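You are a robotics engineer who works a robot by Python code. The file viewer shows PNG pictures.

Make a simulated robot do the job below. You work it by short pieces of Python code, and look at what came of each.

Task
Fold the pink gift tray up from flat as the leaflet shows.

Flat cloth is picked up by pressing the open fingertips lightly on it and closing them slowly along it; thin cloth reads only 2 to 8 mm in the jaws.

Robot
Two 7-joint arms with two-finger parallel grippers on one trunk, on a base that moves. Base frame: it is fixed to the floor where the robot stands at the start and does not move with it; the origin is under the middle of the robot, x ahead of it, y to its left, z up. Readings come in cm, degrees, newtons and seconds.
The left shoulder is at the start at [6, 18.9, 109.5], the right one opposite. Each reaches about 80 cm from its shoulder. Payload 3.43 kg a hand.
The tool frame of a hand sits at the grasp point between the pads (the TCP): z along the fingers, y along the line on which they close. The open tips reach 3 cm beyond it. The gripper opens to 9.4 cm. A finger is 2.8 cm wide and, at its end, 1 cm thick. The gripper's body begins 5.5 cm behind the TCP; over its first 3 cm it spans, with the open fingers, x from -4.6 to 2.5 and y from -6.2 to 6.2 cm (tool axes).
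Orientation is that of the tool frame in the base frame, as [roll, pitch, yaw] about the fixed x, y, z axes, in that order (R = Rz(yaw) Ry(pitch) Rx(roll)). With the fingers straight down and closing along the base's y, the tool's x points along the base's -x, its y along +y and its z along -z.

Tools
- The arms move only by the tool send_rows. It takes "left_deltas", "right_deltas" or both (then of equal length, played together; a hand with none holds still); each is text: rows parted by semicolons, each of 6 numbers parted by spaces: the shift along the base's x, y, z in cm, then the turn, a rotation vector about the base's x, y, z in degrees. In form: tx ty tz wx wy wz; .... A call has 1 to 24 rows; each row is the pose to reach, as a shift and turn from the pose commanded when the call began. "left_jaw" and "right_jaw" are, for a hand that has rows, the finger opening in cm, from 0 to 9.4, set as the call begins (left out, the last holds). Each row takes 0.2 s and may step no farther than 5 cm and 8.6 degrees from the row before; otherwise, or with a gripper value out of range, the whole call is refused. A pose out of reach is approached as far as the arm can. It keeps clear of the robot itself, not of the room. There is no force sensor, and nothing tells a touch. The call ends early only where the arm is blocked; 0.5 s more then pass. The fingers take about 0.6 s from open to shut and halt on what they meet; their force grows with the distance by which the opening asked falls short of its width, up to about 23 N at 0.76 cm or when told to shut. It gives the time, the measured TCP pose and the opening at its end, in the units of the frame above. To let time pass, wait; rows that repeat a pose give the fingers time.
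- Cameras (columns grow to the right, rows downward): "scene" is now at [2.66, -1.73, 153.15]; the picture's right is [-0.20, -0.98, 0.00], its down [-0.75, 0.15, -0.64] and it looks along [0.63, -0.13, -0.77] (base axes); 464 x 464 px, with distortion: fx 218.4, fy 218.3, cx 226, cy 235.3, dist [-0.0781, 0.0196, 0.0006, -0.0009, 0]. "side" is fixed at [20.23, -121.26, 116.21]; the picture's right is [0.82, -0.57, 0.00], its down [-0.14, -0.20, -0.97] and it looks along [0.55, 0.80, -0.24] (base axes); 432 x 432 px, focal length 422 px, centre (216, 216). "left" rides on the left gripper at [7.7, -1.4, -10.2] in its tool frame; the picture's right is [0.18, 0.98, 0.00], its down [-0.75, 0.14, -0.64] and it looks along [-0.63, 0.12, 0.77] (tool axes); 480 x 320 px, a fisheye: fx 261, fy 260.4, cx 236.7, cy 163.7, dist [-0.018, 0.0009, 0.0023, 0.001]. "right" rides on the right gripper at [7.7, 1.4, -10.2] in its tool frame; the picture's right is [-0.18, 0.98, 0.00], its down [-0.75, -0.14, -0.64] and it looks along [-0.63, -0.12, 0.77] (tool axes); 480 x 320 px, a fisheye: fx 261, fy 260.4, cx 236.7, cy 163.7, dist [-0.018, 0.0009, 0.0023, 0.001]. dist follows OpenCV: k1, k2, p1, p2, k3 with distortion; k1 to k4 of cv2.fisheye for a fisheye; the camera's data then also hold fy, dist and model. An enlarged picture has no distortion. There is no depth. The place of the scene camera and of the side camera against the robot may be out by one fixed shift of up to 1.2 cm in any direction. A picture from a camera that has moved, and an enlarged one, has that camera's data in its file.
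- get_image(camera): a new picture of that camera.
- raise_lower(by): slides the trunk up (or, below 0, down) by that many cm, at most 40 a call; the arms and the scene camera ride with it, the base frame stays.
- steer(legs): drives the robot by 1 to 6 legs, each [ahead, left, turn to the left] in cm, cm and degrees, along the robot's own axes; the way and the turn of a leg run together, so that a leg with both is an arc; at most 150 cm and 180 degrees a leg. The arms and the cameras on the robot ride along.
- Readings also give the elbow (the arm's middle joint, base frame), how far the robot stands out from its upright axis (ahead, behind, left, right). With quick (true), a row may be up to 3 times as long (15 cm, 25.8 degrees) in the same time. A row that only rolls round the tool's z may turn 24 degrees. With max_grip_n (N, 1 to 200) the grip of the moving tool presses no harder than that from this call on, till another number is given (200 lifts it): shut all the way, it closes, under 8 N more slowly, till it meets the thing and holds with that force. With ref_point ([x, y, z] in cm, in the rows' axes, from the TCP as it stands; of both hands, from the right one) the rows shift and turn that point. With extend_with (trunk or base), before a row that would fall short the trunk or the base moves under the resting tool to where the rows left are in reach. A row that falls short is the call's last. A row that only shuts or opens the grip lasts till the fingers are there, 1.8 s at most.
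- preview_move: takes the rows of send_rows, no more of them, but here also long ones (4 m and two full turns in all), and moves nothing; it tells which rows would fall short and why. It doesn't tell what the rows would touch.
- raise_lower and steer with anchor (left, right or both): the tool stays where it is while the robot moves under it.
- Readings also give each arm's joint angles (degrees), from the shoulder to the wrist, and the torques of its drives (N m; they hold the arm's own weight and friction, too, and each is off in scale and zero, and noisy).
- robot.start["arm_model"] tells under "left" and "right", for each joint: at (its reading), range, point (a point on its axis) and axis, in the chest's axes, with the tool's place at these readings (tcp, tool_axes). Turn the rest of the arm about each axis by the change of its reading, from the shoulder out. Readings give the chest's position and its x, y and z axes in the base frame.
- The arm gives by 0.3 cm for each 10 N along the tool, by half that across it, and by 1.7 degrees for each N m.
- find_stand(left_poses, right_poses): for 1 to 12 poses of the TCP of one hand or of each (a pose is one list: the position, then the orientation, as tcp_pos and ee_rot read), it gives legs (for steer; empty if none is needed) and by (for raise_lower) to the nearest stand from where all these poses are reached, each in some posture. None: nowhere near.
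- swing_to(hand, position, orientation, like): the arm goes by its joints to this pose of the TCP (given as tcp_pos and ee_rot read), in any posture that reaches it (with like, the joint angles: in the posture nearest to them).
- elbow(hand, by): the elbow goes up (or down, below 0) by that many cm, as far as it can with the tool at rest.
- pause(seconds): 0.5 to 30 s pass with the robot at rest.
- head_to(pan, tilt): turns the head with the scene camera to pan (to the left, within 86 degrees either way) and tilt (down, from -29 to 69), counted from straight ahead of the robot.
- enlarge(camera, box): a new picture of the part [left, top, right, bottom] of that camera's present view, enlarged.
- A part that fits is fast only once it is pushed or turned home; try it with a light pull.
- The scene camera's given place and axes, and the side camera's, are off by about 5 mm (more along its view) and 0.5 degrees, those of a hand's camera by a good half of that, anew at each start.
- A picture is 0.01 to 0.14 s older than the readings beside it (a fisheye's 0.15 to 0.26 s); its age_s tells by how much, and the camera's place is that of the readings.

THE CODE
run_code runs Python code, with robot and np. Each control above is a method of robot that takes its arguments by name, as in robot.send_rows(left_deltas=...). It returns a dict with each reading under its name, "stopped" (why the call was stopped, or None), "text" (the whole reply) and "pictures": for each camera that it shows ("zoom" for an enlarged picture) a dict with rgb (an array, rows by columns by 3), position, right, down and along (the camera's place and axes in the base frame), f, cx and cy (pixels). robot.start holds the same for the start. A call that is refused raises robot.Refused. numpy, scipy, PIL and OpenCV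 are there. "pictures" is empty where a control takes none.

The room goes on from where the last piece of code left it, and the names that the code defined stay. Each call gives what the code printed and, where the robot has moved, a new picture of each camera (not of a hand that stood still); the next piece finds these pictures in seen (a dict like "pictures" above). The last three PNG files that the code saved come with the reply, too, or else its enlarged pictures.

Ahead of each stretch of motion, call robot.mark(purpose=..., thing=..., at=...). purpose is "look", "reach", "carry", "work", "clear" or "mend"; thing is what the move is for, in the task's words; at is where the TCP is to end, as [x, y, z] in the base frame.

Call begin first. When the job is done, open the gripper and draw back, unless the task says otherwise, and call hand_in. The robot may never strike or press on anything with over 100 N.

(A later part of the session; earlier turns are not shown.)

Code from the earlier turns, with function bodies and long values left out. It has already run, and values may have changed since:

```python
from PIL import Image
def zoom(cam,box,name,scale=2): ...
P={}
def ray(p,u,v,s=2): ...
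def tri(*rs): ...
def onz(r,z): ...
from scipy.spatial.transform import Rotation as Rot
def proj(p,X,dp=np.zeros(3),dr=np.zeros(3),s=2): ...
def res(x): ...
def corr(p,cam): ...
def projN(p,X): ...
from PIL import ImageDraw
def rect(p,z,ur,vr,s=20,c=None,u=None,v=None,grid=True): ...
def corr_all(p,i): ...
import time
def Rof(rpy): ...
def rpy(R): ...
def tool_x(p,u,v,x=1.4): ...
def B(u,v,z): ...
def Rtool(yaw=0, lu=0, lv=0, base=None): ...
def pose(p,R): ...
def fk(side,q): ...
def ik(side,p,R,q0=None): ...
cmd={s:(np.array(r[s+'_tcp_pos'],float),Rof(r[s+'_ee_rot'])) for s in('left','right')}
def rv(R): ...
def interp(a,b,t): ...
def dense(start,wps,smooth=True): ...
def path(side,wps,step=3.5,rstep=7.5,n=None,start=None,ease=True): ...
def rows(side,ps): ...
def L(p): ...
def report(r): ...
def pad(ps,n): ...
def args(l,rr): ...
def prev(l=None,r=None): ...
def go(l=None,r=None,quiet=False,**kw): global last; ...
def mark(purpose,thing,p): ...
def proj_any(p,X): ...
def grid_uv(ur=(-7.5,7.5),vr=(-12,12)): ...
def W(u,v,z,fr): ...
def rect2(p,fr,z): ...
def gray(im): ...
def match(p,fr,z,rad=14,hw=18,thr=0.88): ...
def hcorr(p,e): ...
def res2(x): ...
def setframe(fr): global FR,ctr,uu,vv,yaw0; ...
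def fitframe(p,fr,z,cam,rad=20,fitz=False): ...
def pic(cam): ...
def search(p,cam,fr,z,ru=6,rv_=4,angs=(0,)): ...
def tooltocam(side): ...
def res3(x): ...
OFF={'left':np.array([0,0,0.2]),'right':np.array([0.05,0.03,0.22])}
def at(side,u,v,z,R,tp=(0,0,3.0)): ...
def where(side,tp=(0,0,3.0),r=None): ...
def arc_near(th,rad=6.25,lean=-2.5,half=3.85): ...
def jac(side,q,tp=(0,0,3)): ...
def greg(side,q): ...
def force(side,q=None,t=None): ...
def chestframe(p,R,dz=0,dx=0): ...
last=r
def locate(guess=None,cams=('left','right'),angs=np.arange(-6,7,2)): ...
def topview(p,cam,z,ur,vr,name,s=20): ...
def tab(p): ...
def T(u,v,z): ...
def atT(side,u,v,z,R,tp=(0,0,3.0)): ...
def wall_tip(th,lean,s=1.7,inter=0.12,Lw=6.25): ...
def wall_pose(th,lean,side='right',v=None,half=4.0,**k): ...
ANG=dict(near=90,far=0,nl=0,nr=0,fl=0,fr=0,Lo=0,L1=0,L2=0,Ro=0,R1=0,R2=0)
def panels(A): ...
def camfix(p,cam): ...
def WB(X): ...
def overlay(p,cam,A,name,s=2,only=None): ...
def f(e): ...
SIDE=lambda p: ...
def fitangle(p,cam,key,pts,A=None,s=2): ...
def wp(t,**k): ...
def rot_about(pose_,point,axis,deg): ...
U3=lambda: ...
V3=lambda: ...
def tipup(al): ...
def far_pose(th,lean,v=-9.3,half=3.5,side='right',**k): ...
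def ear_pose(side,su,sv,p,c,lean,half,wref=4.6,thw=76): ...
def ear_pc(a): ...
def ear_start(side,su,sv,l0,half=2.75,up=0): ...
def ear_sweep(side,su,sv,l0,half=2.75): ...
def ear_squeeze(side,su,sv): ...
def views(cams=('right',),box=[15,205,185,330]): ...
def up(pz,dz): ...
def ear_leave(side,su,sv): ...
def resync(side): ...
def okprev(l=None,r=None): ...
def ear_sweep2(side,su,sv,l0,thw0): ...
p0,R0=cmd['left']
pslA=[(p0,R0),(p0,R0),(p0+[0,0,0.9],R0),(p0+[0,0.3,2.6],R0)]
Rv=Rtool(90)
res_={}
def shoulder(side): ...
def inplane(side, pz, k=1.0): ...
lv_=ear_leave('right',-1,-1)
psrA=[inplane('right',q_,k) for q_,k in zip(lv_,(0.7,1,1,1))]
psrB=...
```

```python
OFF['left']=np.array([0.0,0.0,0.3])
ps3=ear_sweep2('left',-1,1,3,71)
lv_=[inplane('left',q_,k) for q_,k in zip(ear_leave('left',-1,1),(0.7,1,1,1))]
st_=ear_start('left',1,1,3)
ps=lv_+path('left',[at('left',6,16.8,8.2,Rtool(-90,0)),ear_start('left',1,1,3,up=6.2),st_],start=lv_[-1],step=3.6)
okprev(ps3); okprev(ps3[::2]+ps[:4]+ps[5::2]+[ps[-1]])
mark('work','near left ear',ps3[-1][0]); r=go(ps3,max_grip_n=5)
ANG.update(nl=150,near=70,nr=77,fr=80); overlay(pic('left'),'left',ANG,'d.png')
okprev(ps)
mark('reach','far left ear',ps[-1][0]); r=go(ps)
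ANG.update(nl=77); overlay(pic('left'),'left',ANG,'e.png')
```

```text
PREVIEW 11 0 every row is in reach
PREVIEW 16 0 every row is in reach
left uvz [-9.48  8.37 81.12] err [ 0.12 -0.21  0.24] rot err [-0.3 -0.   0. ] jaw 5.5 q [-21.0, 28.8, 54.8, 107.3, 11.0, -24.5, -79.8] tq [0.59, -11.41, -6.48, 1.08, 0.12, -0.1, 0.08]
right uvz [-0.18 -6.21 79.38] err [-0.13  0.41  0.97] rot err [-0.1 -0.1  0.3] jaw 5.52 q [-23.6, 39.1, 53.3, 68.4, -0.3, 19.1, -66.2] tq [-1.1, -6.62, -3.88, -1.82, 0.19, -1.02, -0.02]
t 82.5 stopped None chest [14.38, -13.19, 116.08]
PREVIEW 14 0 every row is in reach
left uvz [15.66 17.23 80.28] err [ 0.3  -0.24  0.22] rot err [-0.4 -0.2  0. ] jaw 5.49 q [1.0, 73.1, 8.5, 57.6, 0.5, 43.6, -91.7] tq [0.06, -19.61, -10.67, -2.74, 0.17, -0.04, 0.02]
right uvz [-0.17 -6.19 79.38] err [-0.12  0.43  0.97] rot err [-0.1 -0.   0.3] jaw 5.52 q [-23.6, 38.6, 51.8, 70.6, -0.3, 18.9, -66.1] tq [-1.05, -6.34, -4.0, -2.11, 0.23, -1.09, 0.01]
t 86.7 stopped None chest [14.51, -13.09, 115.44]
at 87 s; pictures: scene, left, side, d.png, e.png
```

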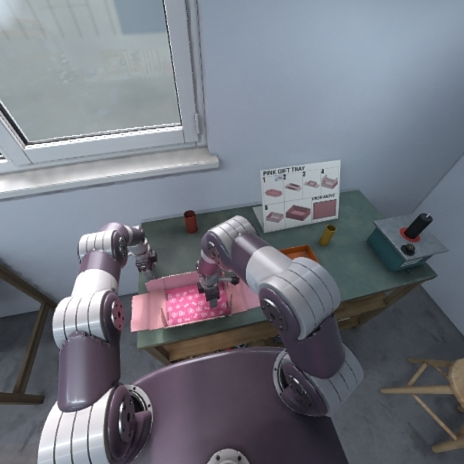

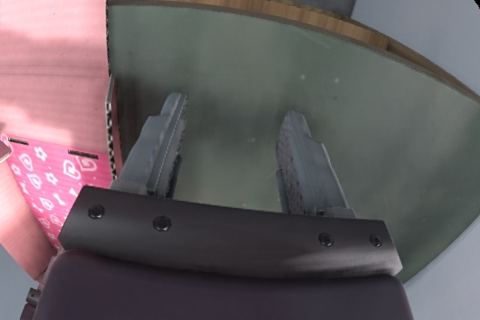

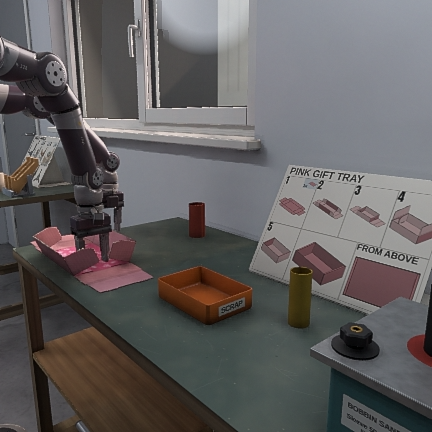

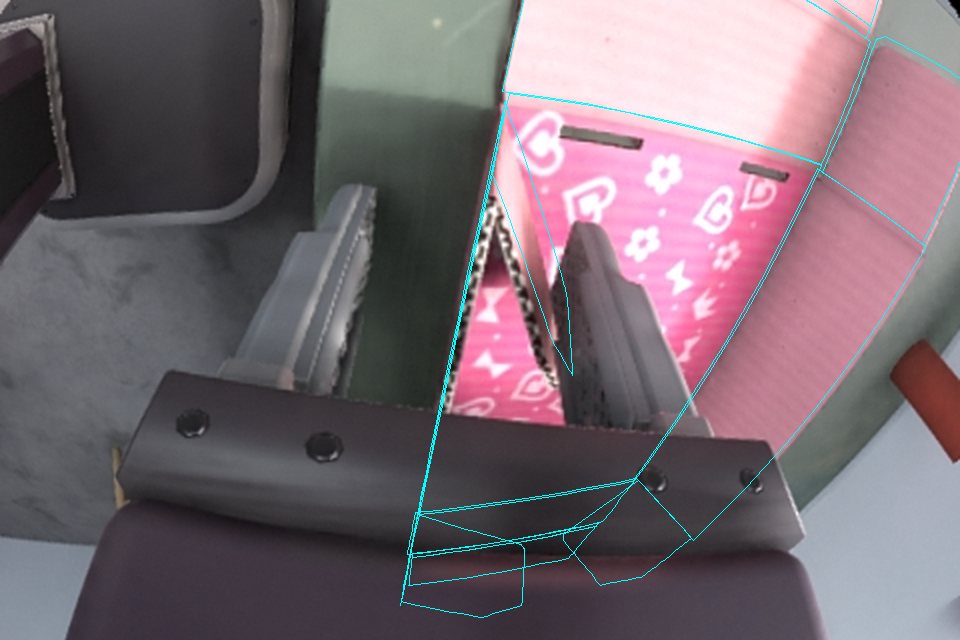

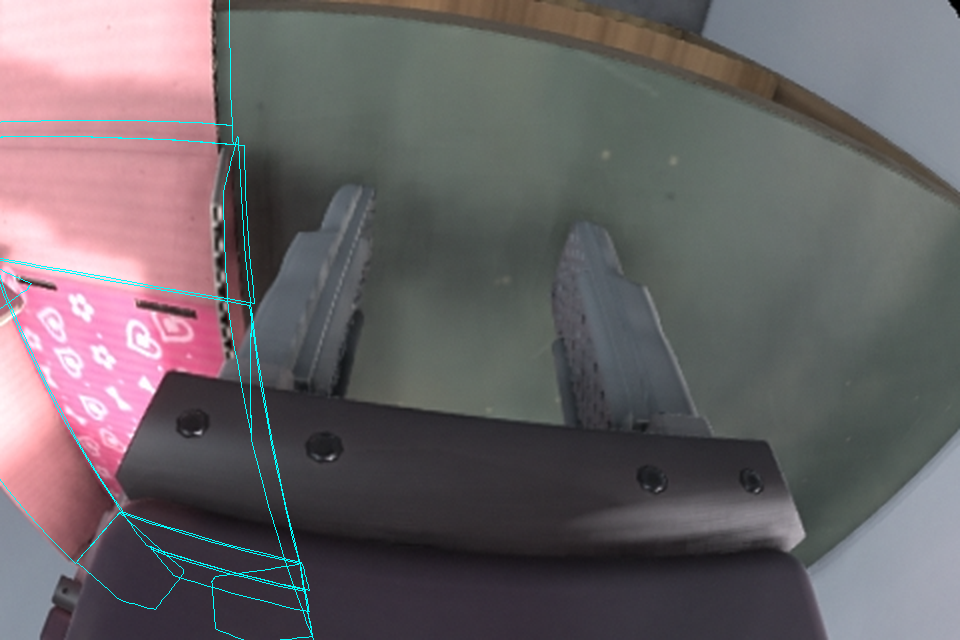

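```python
from scipy.optimize import minimize
def chain(q):
    p=[np.zeros(2)]; t=0; ts=[]
    for a,l in zip(q[:3],(6.4,.65,6.15)):
        t+=a; ts.append(t); p.append(p[-1]+l*np.array([np.cos(t),np.sin(t)]))
    return np.array(p),np.array(ts)
def hand_axes(lam):
    l=np.radians(lam); return np.array([np.cos(l),-np.sin(l)]),np.array([np.sin(l),np.cos(l)])
def hand_boxes(h):
    return [(h,h+1.1,0,2.8),(h-.3,h+1.65,2.8,8.5),(-h-1.1,-h,0,2.8),(-h-1.65,-h+.3,2.8,8.5),(-6.2,6.2,8.5,13)]
SS=np.r_[np.linspace(.3,6.4,32),6.4+np.linspace(.15,.65,4),7.05+np.linspace(.15,6.15,41)]
def samples(q):
    p,ts=chain(q); i=(SS>6.4001).astype(int)+(SS>7.0501); s0=np.array([0,6.4,7.05])[i]
    return p[i]+(SS-s0)[:,None]*np.c_[np.cos(ts[i]),np.sin(ts[i])]
def sdf(X,hp):
    A,Bx=hand_axes(hp[2]); a=(X-hp[:2])@A; b=(X-hp[:2])@Bx; D=[]
    for a0,a1,b0,b1 in hand_boxes(hp[3]):
        rr=.15; dx=np.abs(a-(a0+a1)/2)-(a1-a0)/2+rr; dy=np.abs(b-(b0+b1)/2)-(b1-b0)/2+rr
        D.append(np.hypot(np.maximum(dx,0),np.maximum(dy,0))+np.minimum(np.maximum(dx,dy),0)-rr)
    return np.min(D,0)-.15,a,b
def sim(keys,mu=.35,q0=(0,0,0),n=14,K=15.):
    q=np.r_[np.radians(q0),0.227,0]; peak=2*q[:3].copy(); log=[]; hp0=np.array(keys[0],float); kc=150
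    for k0,k1 in zip(keys[:-1],keys[1:]):
        for t in np.arange(1,n+1)/n:
            hp=np.array(k0)+(np.array(k1)-np.array(k0))*t
            d0,a0,b0=sdf(samples(q),hp0); N0=kc*np.maximum(-d0,0); act=N0>0
            def E(x):
                e=0
                for i in range(3):
                    e+= .25*K*x[i]**2-.125*K*peak[i]**2 if x[i]>peak[i] else .5*K*(x[i]-peak[i]/2)**2
                X=samples(x); d,a,b=sdf(X,hp); e+=.5*kc*np.sum(np.maximum(-d,0)**2)
                if act.any(): e+=mu*np.sum(N0[act]*np.sqrt((a-a0)[act]**2+(b-b0)[act]**2+1e-4))
                e+=3000*max(0,x[0]-np.pi/2)**2+3000*max(0,-x[0])**2+100*np.sum(np.maximum(-X[-1,1]+.15,0)**2)*(x[0]>.8)
                e+=5*(x[3]-.227)**2+1.05*x[4]**2
                p,ts=chain(x); nrm=np.c_[-np.sin(ts),np.cos(ts)]
                top=np.array([-.28+4.72*np.sin(x[3]),7.0-x[4]]); tip=np.array([-.28+7.1*np.sin(x[3]),2.9-1.5*x[4]])
                e+=50*max(0,.28-(tip-p[0])@nrm[0])**2
                if x[0]>.7:
                    for j in (1,2): e+=50*max(0,.2-(top-p[j])@nrm[j])**2
                return e+.5*np.sum((x-q)**2)
            q=minimize(E,q,method='BFGS',options=dict(maxiter=40)).x; peak=np.maximum(peak,q[:3]); hp0=hp
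        log.append((hp,q.copy(),kc*np.maximum(-sdf(samples(q),hp)[0],0).sum()))
    return log
def drawlog(logs,name):
    S_=13; Wd=300; n=len(logs[0]); cols=5; im=Image.new('RGB',(Wd*cols,290*((n+cols-1)//cols)),'white'); d=ImageDraw.Draw(im)
    for i in range(n):
        o=np.array([(i%cols)*Wd+95,(i//cols)*290+235]); f=lambda X:[tuple(o+S_*np.array([x,-z])) for x,z in X]
        hp=logs[0][i][0]; A,Bx=hand_axes(hp[2]); d.line(f([(-7,-.15),(11.2,-.15)]),fill='gray')
        for a0,a1,b0,b1 in hand_boxes(hp[3]): d.polygon(f([hp[:2]+a*A+b*Bx for a,b in((a0,b0),(a1,b0),(a1,b1),(a0,b1))]),outline='black')
        for j,(lg,c) in enumerate(zip(logs,('red','blue','green'))):
            q=lg[i][1]; d.line(f(chain(q)[0]),fill=c,width=2); y_=-.28+4.72*np.sin(q[3]); d.line(f([(y_,1),(y_,7-q[4])]),fill=c)
            d.text(tuple(o+[-90,8+11*j]),'%d: %s N=%.1f'%(i+1,np.degrees(q[:3]).round(0),lg[i][2]),fill=c)
    im.save(name)
def keyQ(y_,z,lam,h):   # Q: back corner of the inner fingertip
    A,_=hand_axes(lam); c=np.array([y_,z])+(h+1.1)*A; return [*c,lam,h]
def keyO(y_,z,lam,h):   # tip of the outer pad
    A,_=hand_axes(lam); c=np.array([y_,z])-h*A; return [*c,lam,h]
def keyE(th,lam,h,s=1.7,ph=None):
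    ph=th if ph is None else ph; e=chain(np.radians([th,ph/2,ph/2]))[0][-1]; A,Bx=hand_axes(lam)
    return keyQ(*(e-s*Bx+.1*A),lam,h)
h_=2.1
K1=[keyQ(12.85,-1.7,27,h_),keyE(4,27,h_),keyE(12,28,h_),keyE(22,30,h_),keyE(33,33,h_)]
KA=K1+[keyQ(5.0,8.6,38,h_),keyQ(2.3,8.9,42,h_),keyQ(0.0,8.6,44,h_),keyO(1.8,5.0,43,h_),keyO(0.1,5.3,40,h_),keyO(0.1,5.2,20,h_),keyO(0.15,4.9,0,h_),keyO(0.15,3.2,0,1.9),keyO(0.3,1.6,0,1.6),keyO(0.45,1.3,0,0.8)]
t=time.time(); logs=[sim(KA,mu) for mu in (.3,.8)]; print(time.time()-t); drawlog(logs,'a.png')
```

```text
8.932037115097046
at 87 s; pictures: a.png
```

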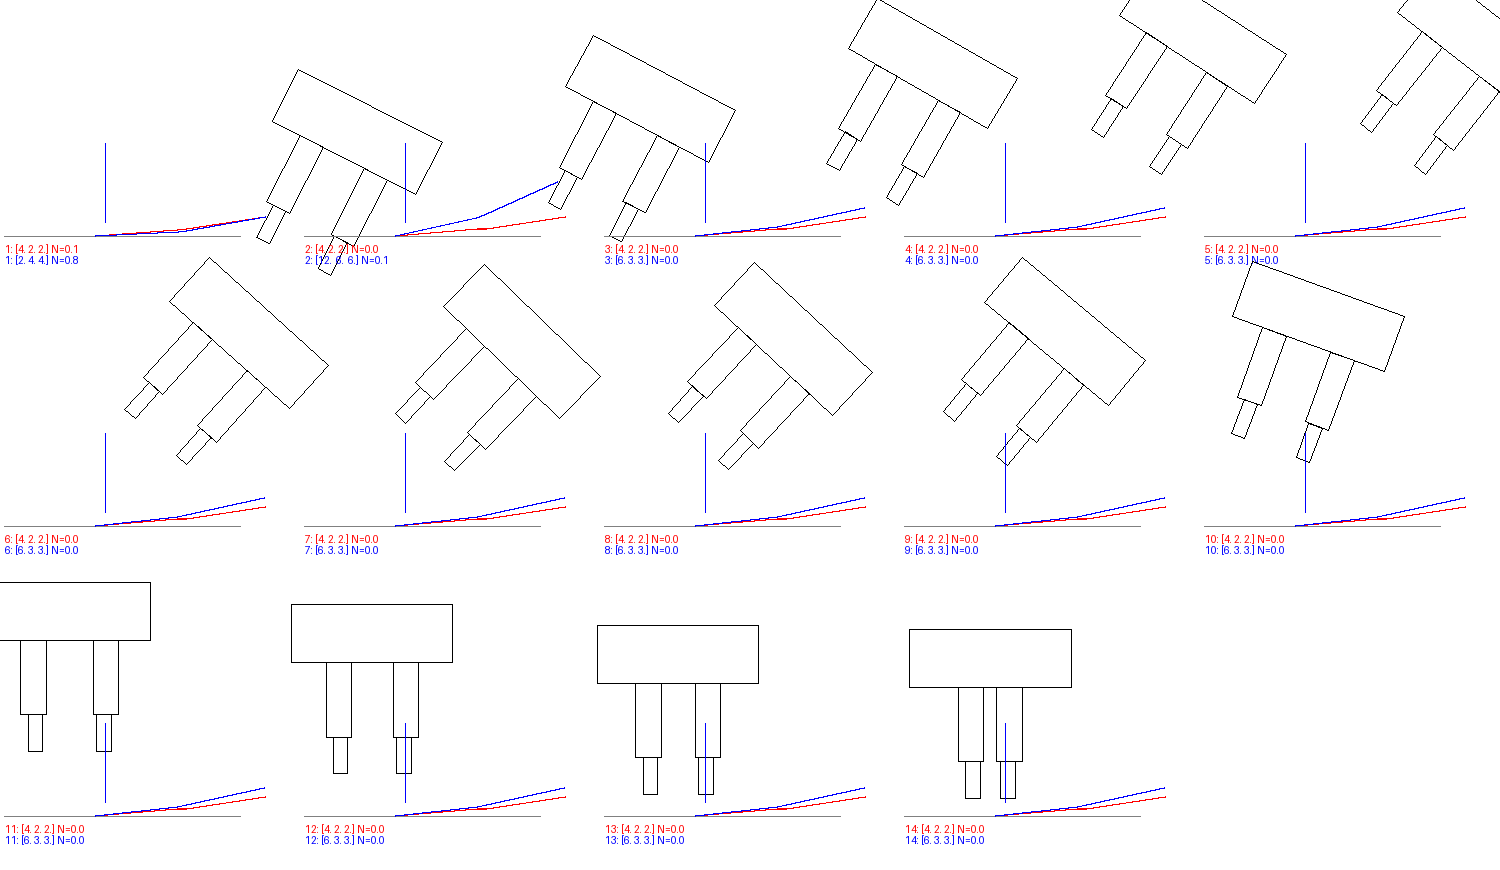

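```python
def sim(keys,mu=.35,q0=(0,0,0),n=16,K=15.):
    q=np.r_[np.radians(q0),0.227,0]; peak=2*q[:3].copy(); log=[]; hp0=np.array(keys[0],float); kc=60; Nf=np.zeros(len(SS))
    sc=np.array([.1,.2,.2,.25,1.])
    for k0,k1 in zip(keys[:-1],keys[1:]):
        for t in np.arange(1,n+1)/n:
            hp=np.array(k0)+(np.array(k1)-np.array(k0))*t
            d0,a0,b0=sdf(samples(q),hp0); N0=kc*np.maximum(-d0,0); act=N0>0
            def E(xs):
                x=xs*sc; e=0
                for i in range(3):
                    e+= .25*K*x[i]**2-.125*K*peak[i]**2 if x[i]>peak[i] else .5*K*(x[i]-peak[i]/2)**2
                X=samples(x); d,a,b=sdf(X,hp); e+=.5*kc*np.sum(np.maximum(-d,0)**2)
                if act.any(): e+=mu*np.sum(N0[act]*np.sqrt((a-a0)[act]**2+(b-b0)[act]**2+1e-3))
                e+=3000*max(0,x[0]-np.pi/2)**2+3000*max(0,-x[0])**2+100*np.sum(np.maximum(-X[-1,1]+.15,0)**2)*(x[0]>.8)
                e+=5*(x[3]-.227)**2+1.05*x[4]**2
                p,ts=chain(x); nrm=np.c_[-np.sin(ts),np.cos(ts)]
                top=np.array([-.28+4.72*np.sin(x[3]),7.0-x[4]]); tip=np.array([-.28+7.1*np.sin(x[3]),2.9-1.5*x[4]])
                e+=30*max(0,.28-(tip-p[0])@nrm[0])**2
                if x[0]>.7:
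                    for j in (1,2): e+=30*max(0,.2-(top-p[j])@nrm[j])**2
                return e
            for rep in range(3):
                xs=q/sc; q=minimize(E,xs,method='SLSQP',bounds=list(zip(xs-.2,xs+.2)),options=dict(maxiter=30,ftol=1e-7)).x*sc
                if np.abs(q/sc-xs).max()<.19: break
            peak=np.maximum(peak,q[:3]); hp0=hp
        log.append((hp,q.copy(),kc*np.maximum(-sdf(samples(q),hp)[0],0).sum()))
    return log
t=time.time(); logs=[sim(KA,mu) for mu in (.2,.7)]; print(time.time()-t); drawlog(logs,'a.png')
KB=K1+[keyQ(5.6,6.6,36,h_),keyQ(2.9,5.0,38,h_),keyQ(0.15,5.3,40,h_),keyQ(-1.2,8.6,42,h_),keyO(0.1,5.3,40,h_),keyO(0.1,5.2,20,h_),keyO(0.15,4.9,0,h_),keyO(0.15,3.2,0,1.9),keyO(0.3,1.6,0,1.6),keyO(0.45,1.3,0,0.8)]
logs=[sim(KB,mu) for mu in (.2,.7)]; drawlog(logs,'b.png')
```

```text
16.32111430168152
at 87 s; pictures: a.png, b.png
```

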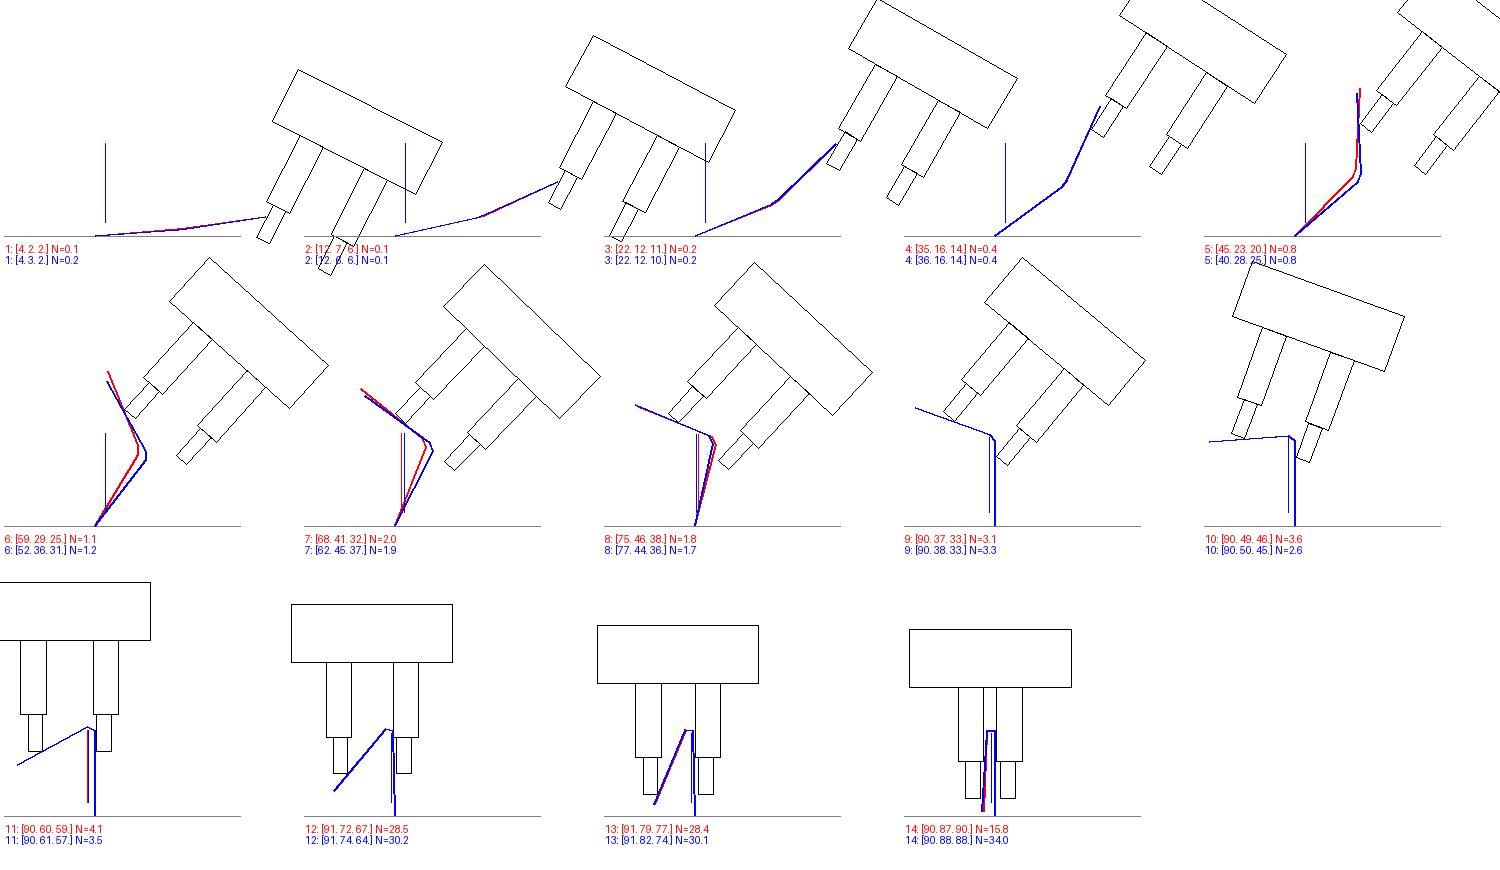

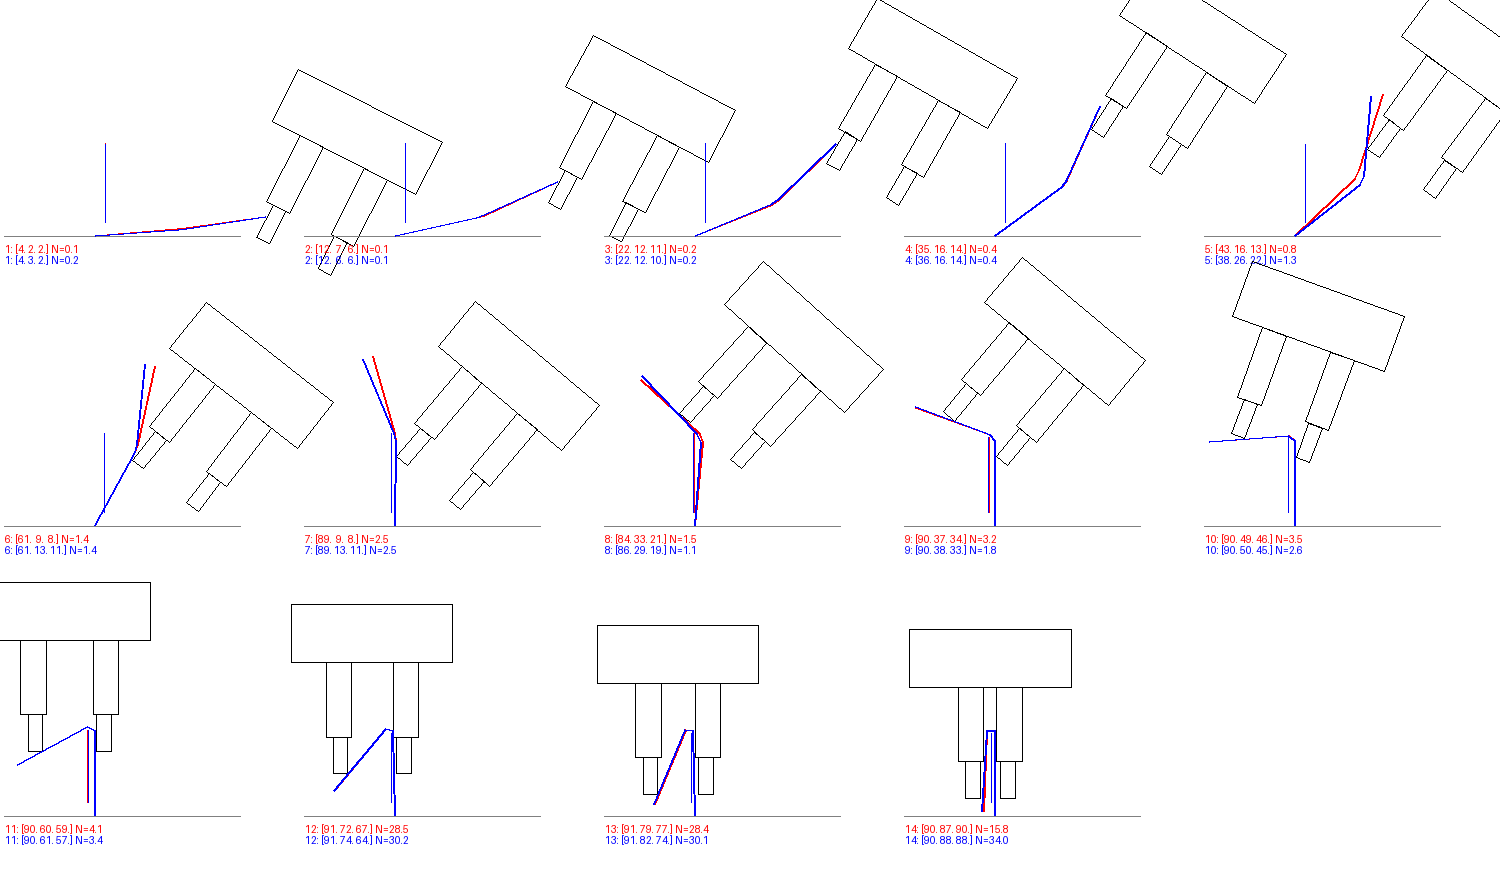

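```python
KA=K1+[keyQ(5.2,8.1,37,h_),keyQ(2.5,8.0,40,h_),keyQ(0.1,8.3,42,h_),keyO(1.6,5.1,42,h_),keyO(0.1,5.3,39,h_),keyO(0.1,5.2,20,h_),keyO(0.25,4.9,0,h_),keyO(0.45,3.4,0,h_),keyO(0.5,2.4,0,1.5),keyO(0.5,1.3,0,0.8)]
logs=[sim(KA,mu) for mu in (.2,.7)]; drawlog(logs,'a.png')
def end_pose(side,sv,k,lu=0,u=0): return at(side,u,sv*(12.15+k[0]),k[1]-0.15,Rtool(0,lu,sv*k[2]))
ps3=ear_sweep2('left',1,1,3,70)
lv_=ear_leave('left',1,1)
e0=end_pose('left',1,KA[0])
psT=lv_+path('left',[at('left',4,22,7.5,Rtool(-50,0,8)),end_pose('left',1,keyQ(14.6,2.5,24,h_)),end_pose('left',1,keyQ(14.0,-1.3,27,h_)),e0],start=lv_[-1],step=3.2,rstep=8)
print(len(psT))
okprev(ps3)
prev(ps3[3::3]+psT[:4]+psT[5::2]+[e0]+[end_pose('left',1,k) for k in KA[2:12]][:7])
for k in KA[:12]:
    q_,e=ik('left',*chestframe(*end_pose('left',1,k)),q0=[20,70,15,70,-40,50,20]); print(np.round(k,1),q_.round(0),round(e,2))
```

```text
19
PREVIEW 11 0 every row is in reach
PREVIEW 22 0 every row is in reach
[15.7 -3.2 27.   2.1] [ 32.  60.  39.  61.  35.  41. -63.] 0.0
[15.3 -1.6 27.   2.1] [ 31.  56.  40.  64.  36.  41. -63.] 0.0
[14.6  1.  28.   2.1] [ 31.  52.  39.  68.  36.  43. -63.] 0.0
[12.9  3.9 30.   2.1] [ 30.  47.  40.  72.  38.  44. -63.] 0.0
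[10.1  6.4 33.   2.1] [ 28.  42.  41.  76.  41.  47. -64.] 0.0
[ 7.8  6.2 37.   2.1] [ 26.  43.  43.  75.  45.  49. -66.] 0.0
[ 5.   5.9 40.   2.1] [ 24.  42.  46.  73.  50.  50. -68.] 0.0
[ 2.5  6.2 42.   2.1] [ 21.  41.  49.  72.  53.  51. -68.] 0.0
[ 0.   6.5 42.   2.1] [ 18.  37.  53.  72.  56.  50. -68.] 0.0
[-1.5  6.6 39.   2.1] [ 14.  33.  58.  71.  57.  47. -65.] 0.0
[-1.9  5.9 20.   2.1] [  3.  22.  65.  72.  43.  30. -42.] 0.0
[-1.8  4.9  0.   2.1] [-10.  42.  27.  99.  -0.  12.  10.] 0.0
at 87 s; pictures: scene, side, a.png
```

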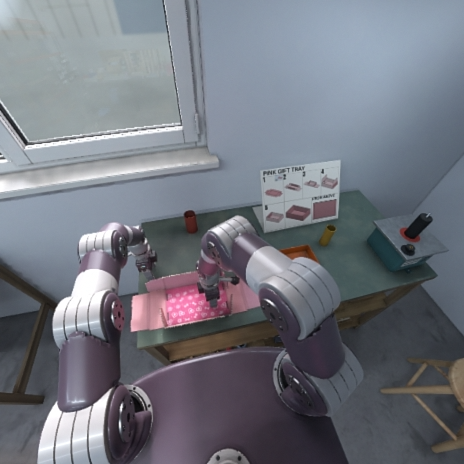

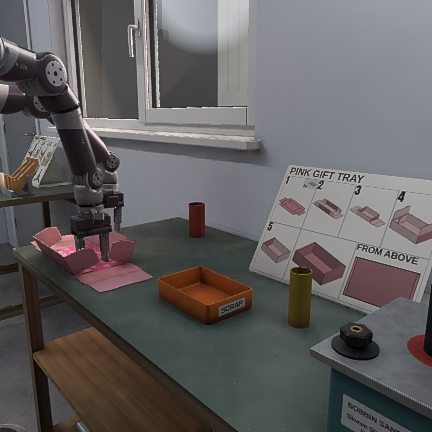

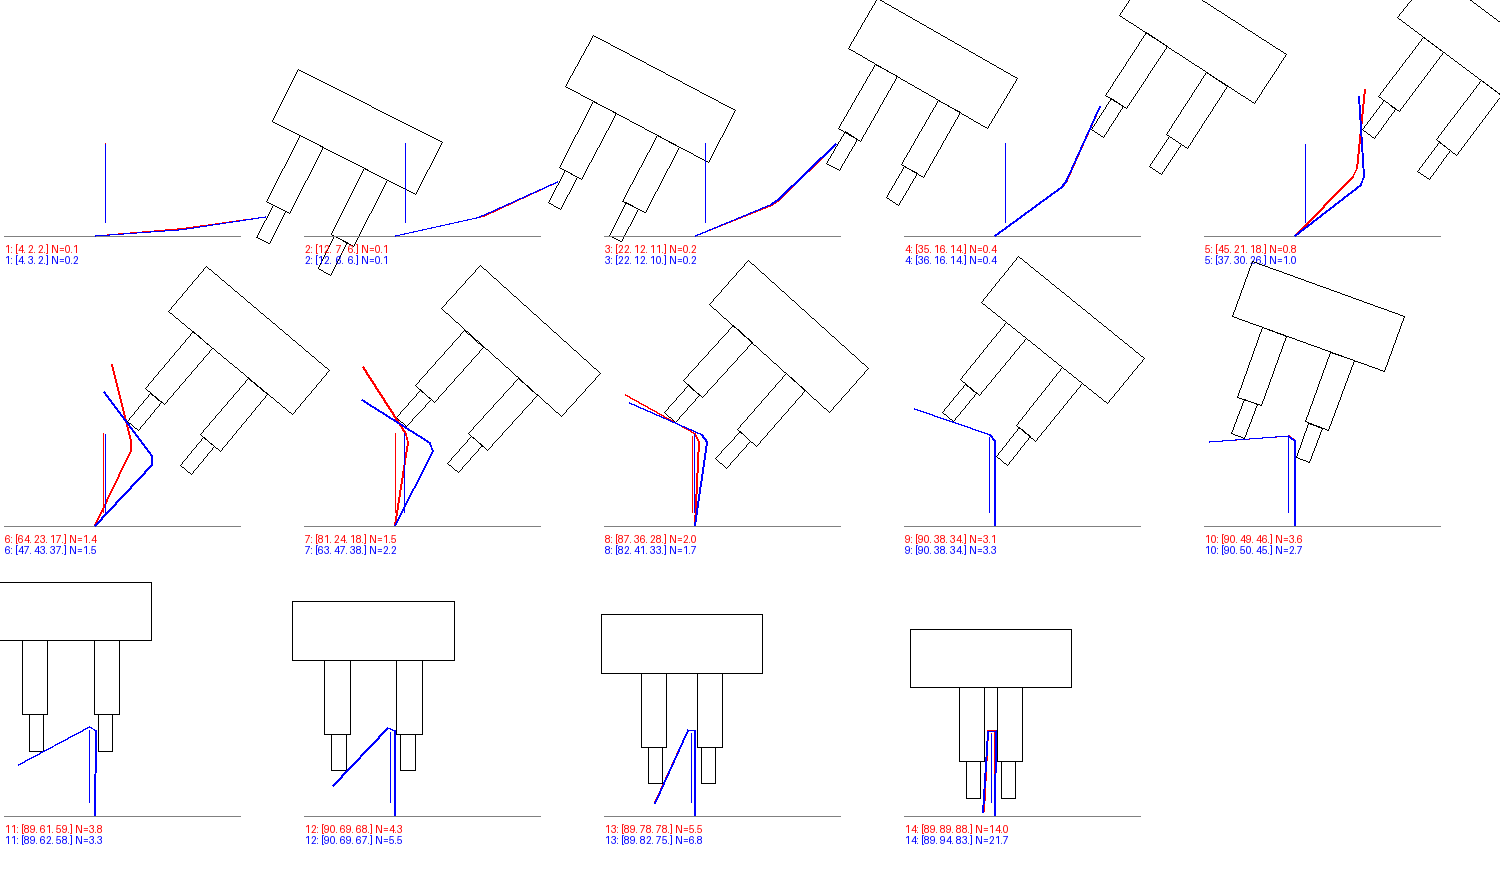

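```python
mark('work','far left ear',ps3[-1][0]); r=go(ps3)
ANG.update(fl=150); overlay(pic('left'),'left',ANG,'d.png')
psT=path('left',[at('left',4,22,7.5,Rtool(-50,0,8)),end_pose('left',1,keyQ(14.6,2.5,24,h_)),end_pose('left',1,keyQ(14.2,-0.6,27,h_))],start=lv_[-1],step=3.2,rstep=8)
okprev(lv_+psT)
mark('clear','far left ear',lv_[-1][0]); r=go(lv_,quiet=True)
mark('reach','left end flap',psT[-1][0]); r=go(psT,left_jaw=4.2,max_grip_n=10)
ANG.update(fl=77,nl=77); views(('left',)); print(where('left',(0,-3.2,3)))
o,pp=locate(cams=('right',))
```

```text
left uvz [ 9.73  8.36 81.08] err [ 0.05 -0.21  0.18] rot err [-0.2 -0.   0.3] jaw 5.52 q [-9.1, 69.7, 10.3, 62.3, 3.2, 51.6, -83.3] tq [0.1, -19.06, -10.61, -2.56, 0.22, 0.13, 0.02]
right uvz [-0.16 -6.19 79.38] err [-0.11  0.43  0.97] rot err [-0.1 -0.   0.3] jaw 5.52 q [-23.6, 38.7, 51.8, 70.6, -0.2, 19.0, -66.2] tq [-0.68, -6.45, -3.95, -1.98, 0.17, -1.04, 0.01]
t 89.5 stopped None chest [14.49, -13.11, 115.44]
PREVIEW 18 0 every row is in reach
left uvz [ 0.   30.49 76.62] err [ 0.   -0.07  0.17] rot err [ 0.  -0.4  0. ] jaw 4.18 q [33.5, 64.6, 22.5, 74.9, 36.7, 39.4, -66.8] tq [-0.06, -17.09, -8.54, -0.77, 0.35, 0.43, 0.02]
right uvz [-0.15 -6.18 79.38] err [-0.1   0.45  0.97] rot err [-0.1 -0.1  0.3] jaw 5.52 q [-23.5, 38.7, 51.8, 70.5, -0.3, 19.0, -66.1] tq [-1.48, -6.37, -4.02, -1.98, 0.32, -1.03, 0.0]
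t 94.2 stopped None chest [14.56, -13.0, 115.39]
[ 2.000e-02  2.628e+01 -8.800e-01]
right n 46 frame [55.08 -6.9   5.03] z 75.94 rms 0.37
at 94 s; pictures: scene, left, side, d.png, a.png, b.png
```

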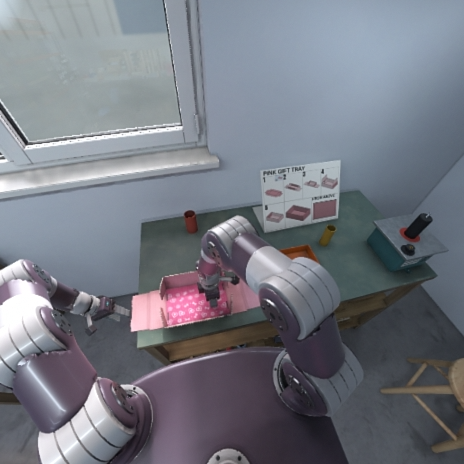

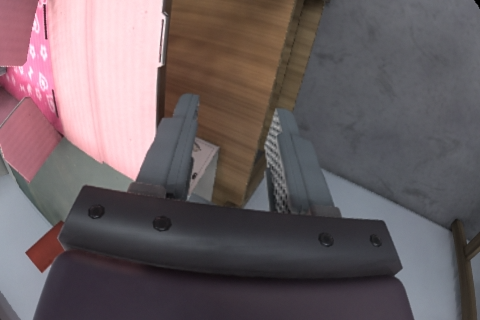

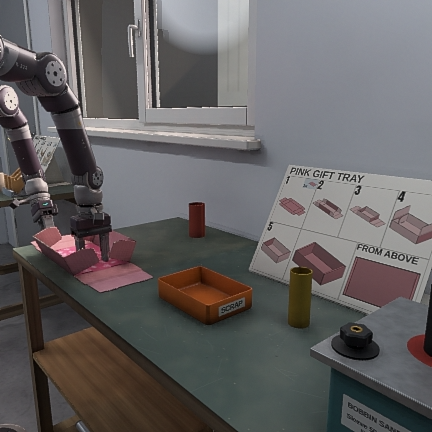

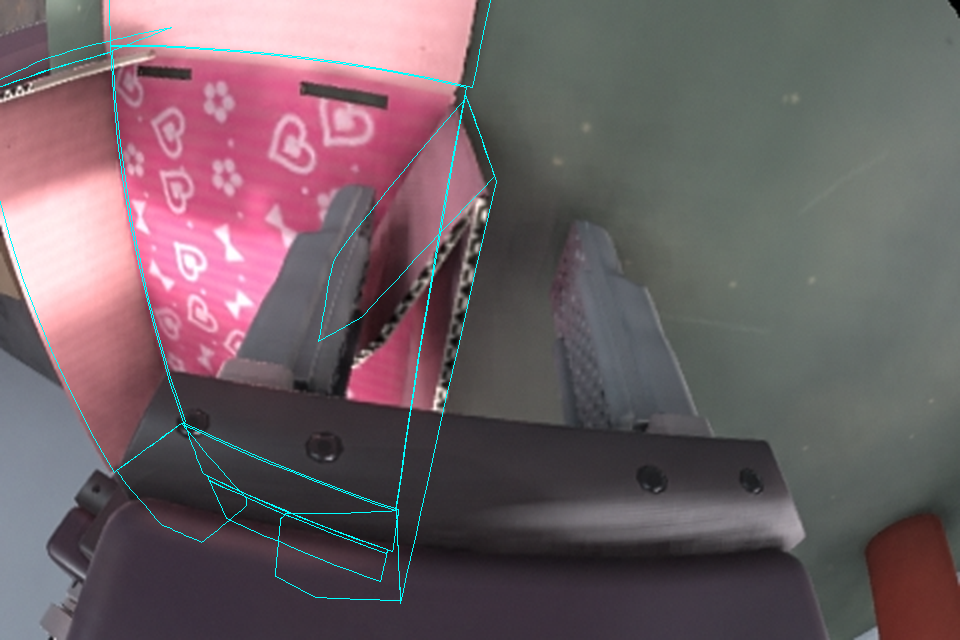

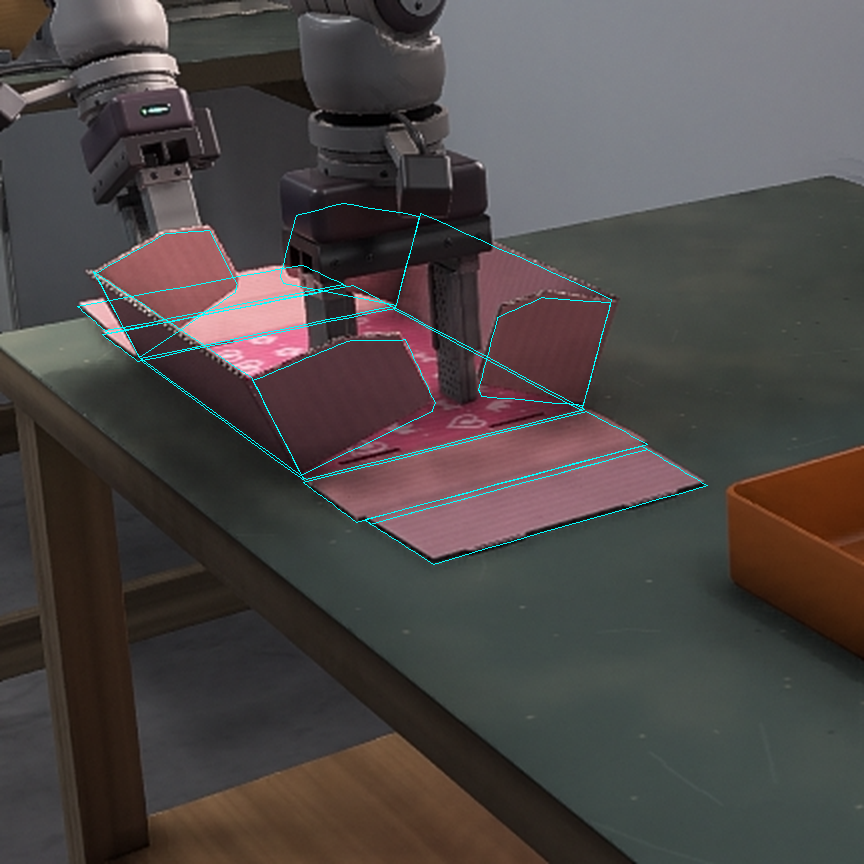

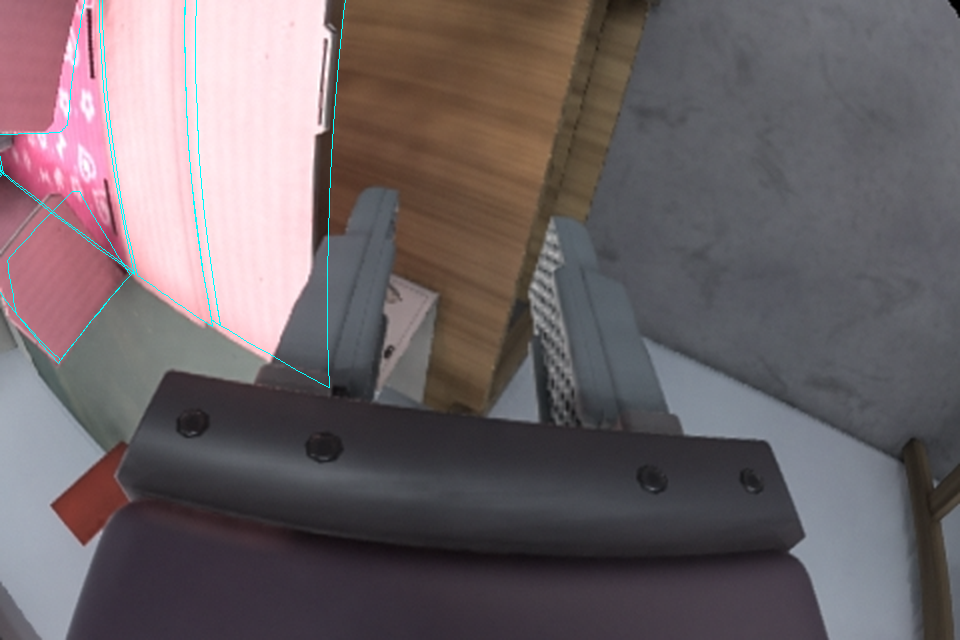

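```python
OFF['left']=np.array([0,0,0.2])+0.2*V3()
def keyrows(side,sv,keys,step=2.2,rstep=7,ease=False):
    return path(side,[end_pose(side,sv,k) for k in keys],step=step,rstep=rstep,ease=ease)
K1=[keyQ(13.4,-1.7,27,h_),keyQ(12.7,-1.9,27,h_),keyE(4,27,h_,s=1.9),keyE(9,27.5,h_,s=1.9),keyE(15,28.5,h_,s=1.9),keyE(22,30,h_,s=1.9),keyE(28,31.5,h_,s=1.9),keyE(34,33,h_,s=1.9)]
K2=[keyQ(6.3,8.3,35.5,h_),keyQ(4.2,8.2,38,h_),keyQ(2.2,8.2,40,h_),keyQ(0.3,8.3,41,h_),keyO(2.4,5.0,41,h_),keyO(1.2,5.15,40,h_)]
ps=[end_pose('left',1,k) for k in K1+K2]
okprev(ps)
mark('work','left end wall',ps[-1][0]); r=go(ps,max_grip_n=10)
ANG.update(Lo=80,L1=38,L2=32,nl=88,fl=88); views(('left','right'))
```

```text
PREVIEW 14 0 every row is in reach
left uvz [5.000e-02 1.353e+01 8.491e+01] err [0.05 0.06 0.18] rot err [ 0.2 -0.5  0.4] jaw 4.15 q [16.1, 45.7, 32.2, 90.5, 62.6, 44.0, -74.7] tq [-1.27, -13.71, -7.84, 0.15, 0.29, 1.6, 0.04]
right uvz [-0.17 -6.13 79.33] err [-0.12  0.49  0.92] rot err [-0.1 -0.   0.3] jaw 5.52 q [-23.5, 38.7, 51.7, 70.5, -0.2, 19.0, -66.3] tq [-0.91, -6.49, -3.93, -1.93, 0.17, -1.01, -0.04]
t 97.5 stopped None chest [14.56, -12.97, 115.39]
at 97 s; pictures: scene, left, side, a.png, b.png, c.png
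```

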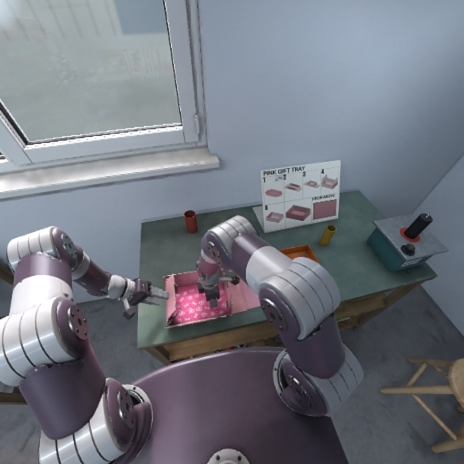

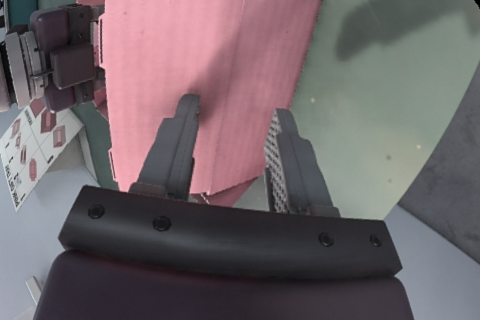

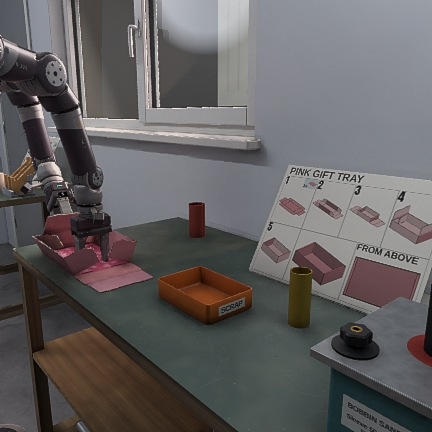

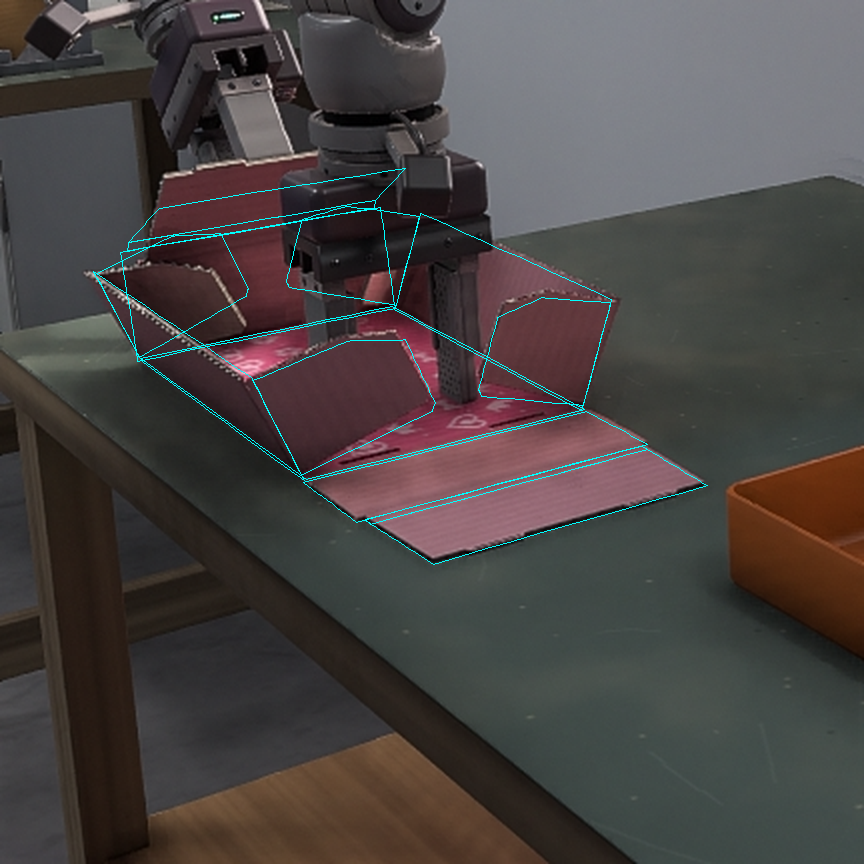

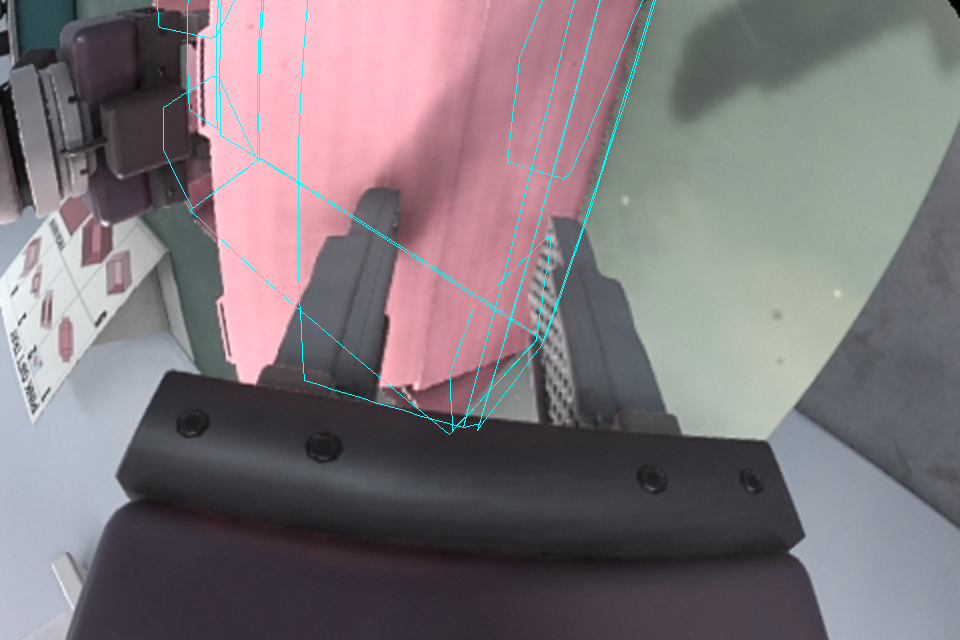

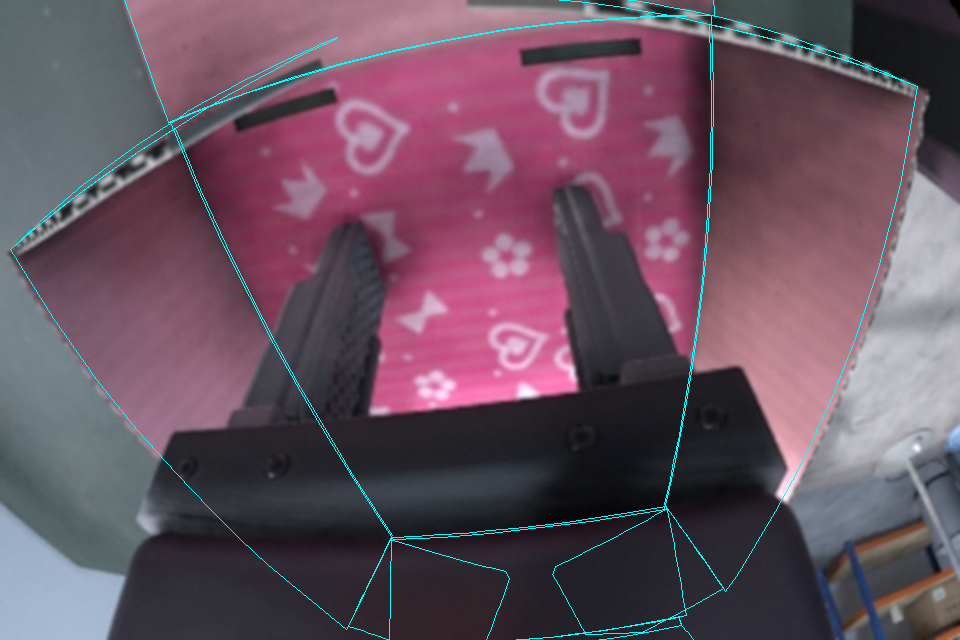

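```python
P['d7']=zoom('side',[25,200,115,290],'a.png'); P['s7']=zoom('scene',[140,255,220,335],'b.png'); P['l7']=zoom('left',[90,0,330,240],'c.png')
print(where('left',(0,-3.15,3)),where('left',(0,-2.07,3)),where('left',(0,2.07,3)))
```

```text
[0.08 9.19 8.34] [ 0.08 10.02  7.65] [ 0.08 13.2   5.  ]
at 97 s; pictures: a.png, b.png, c.png
```

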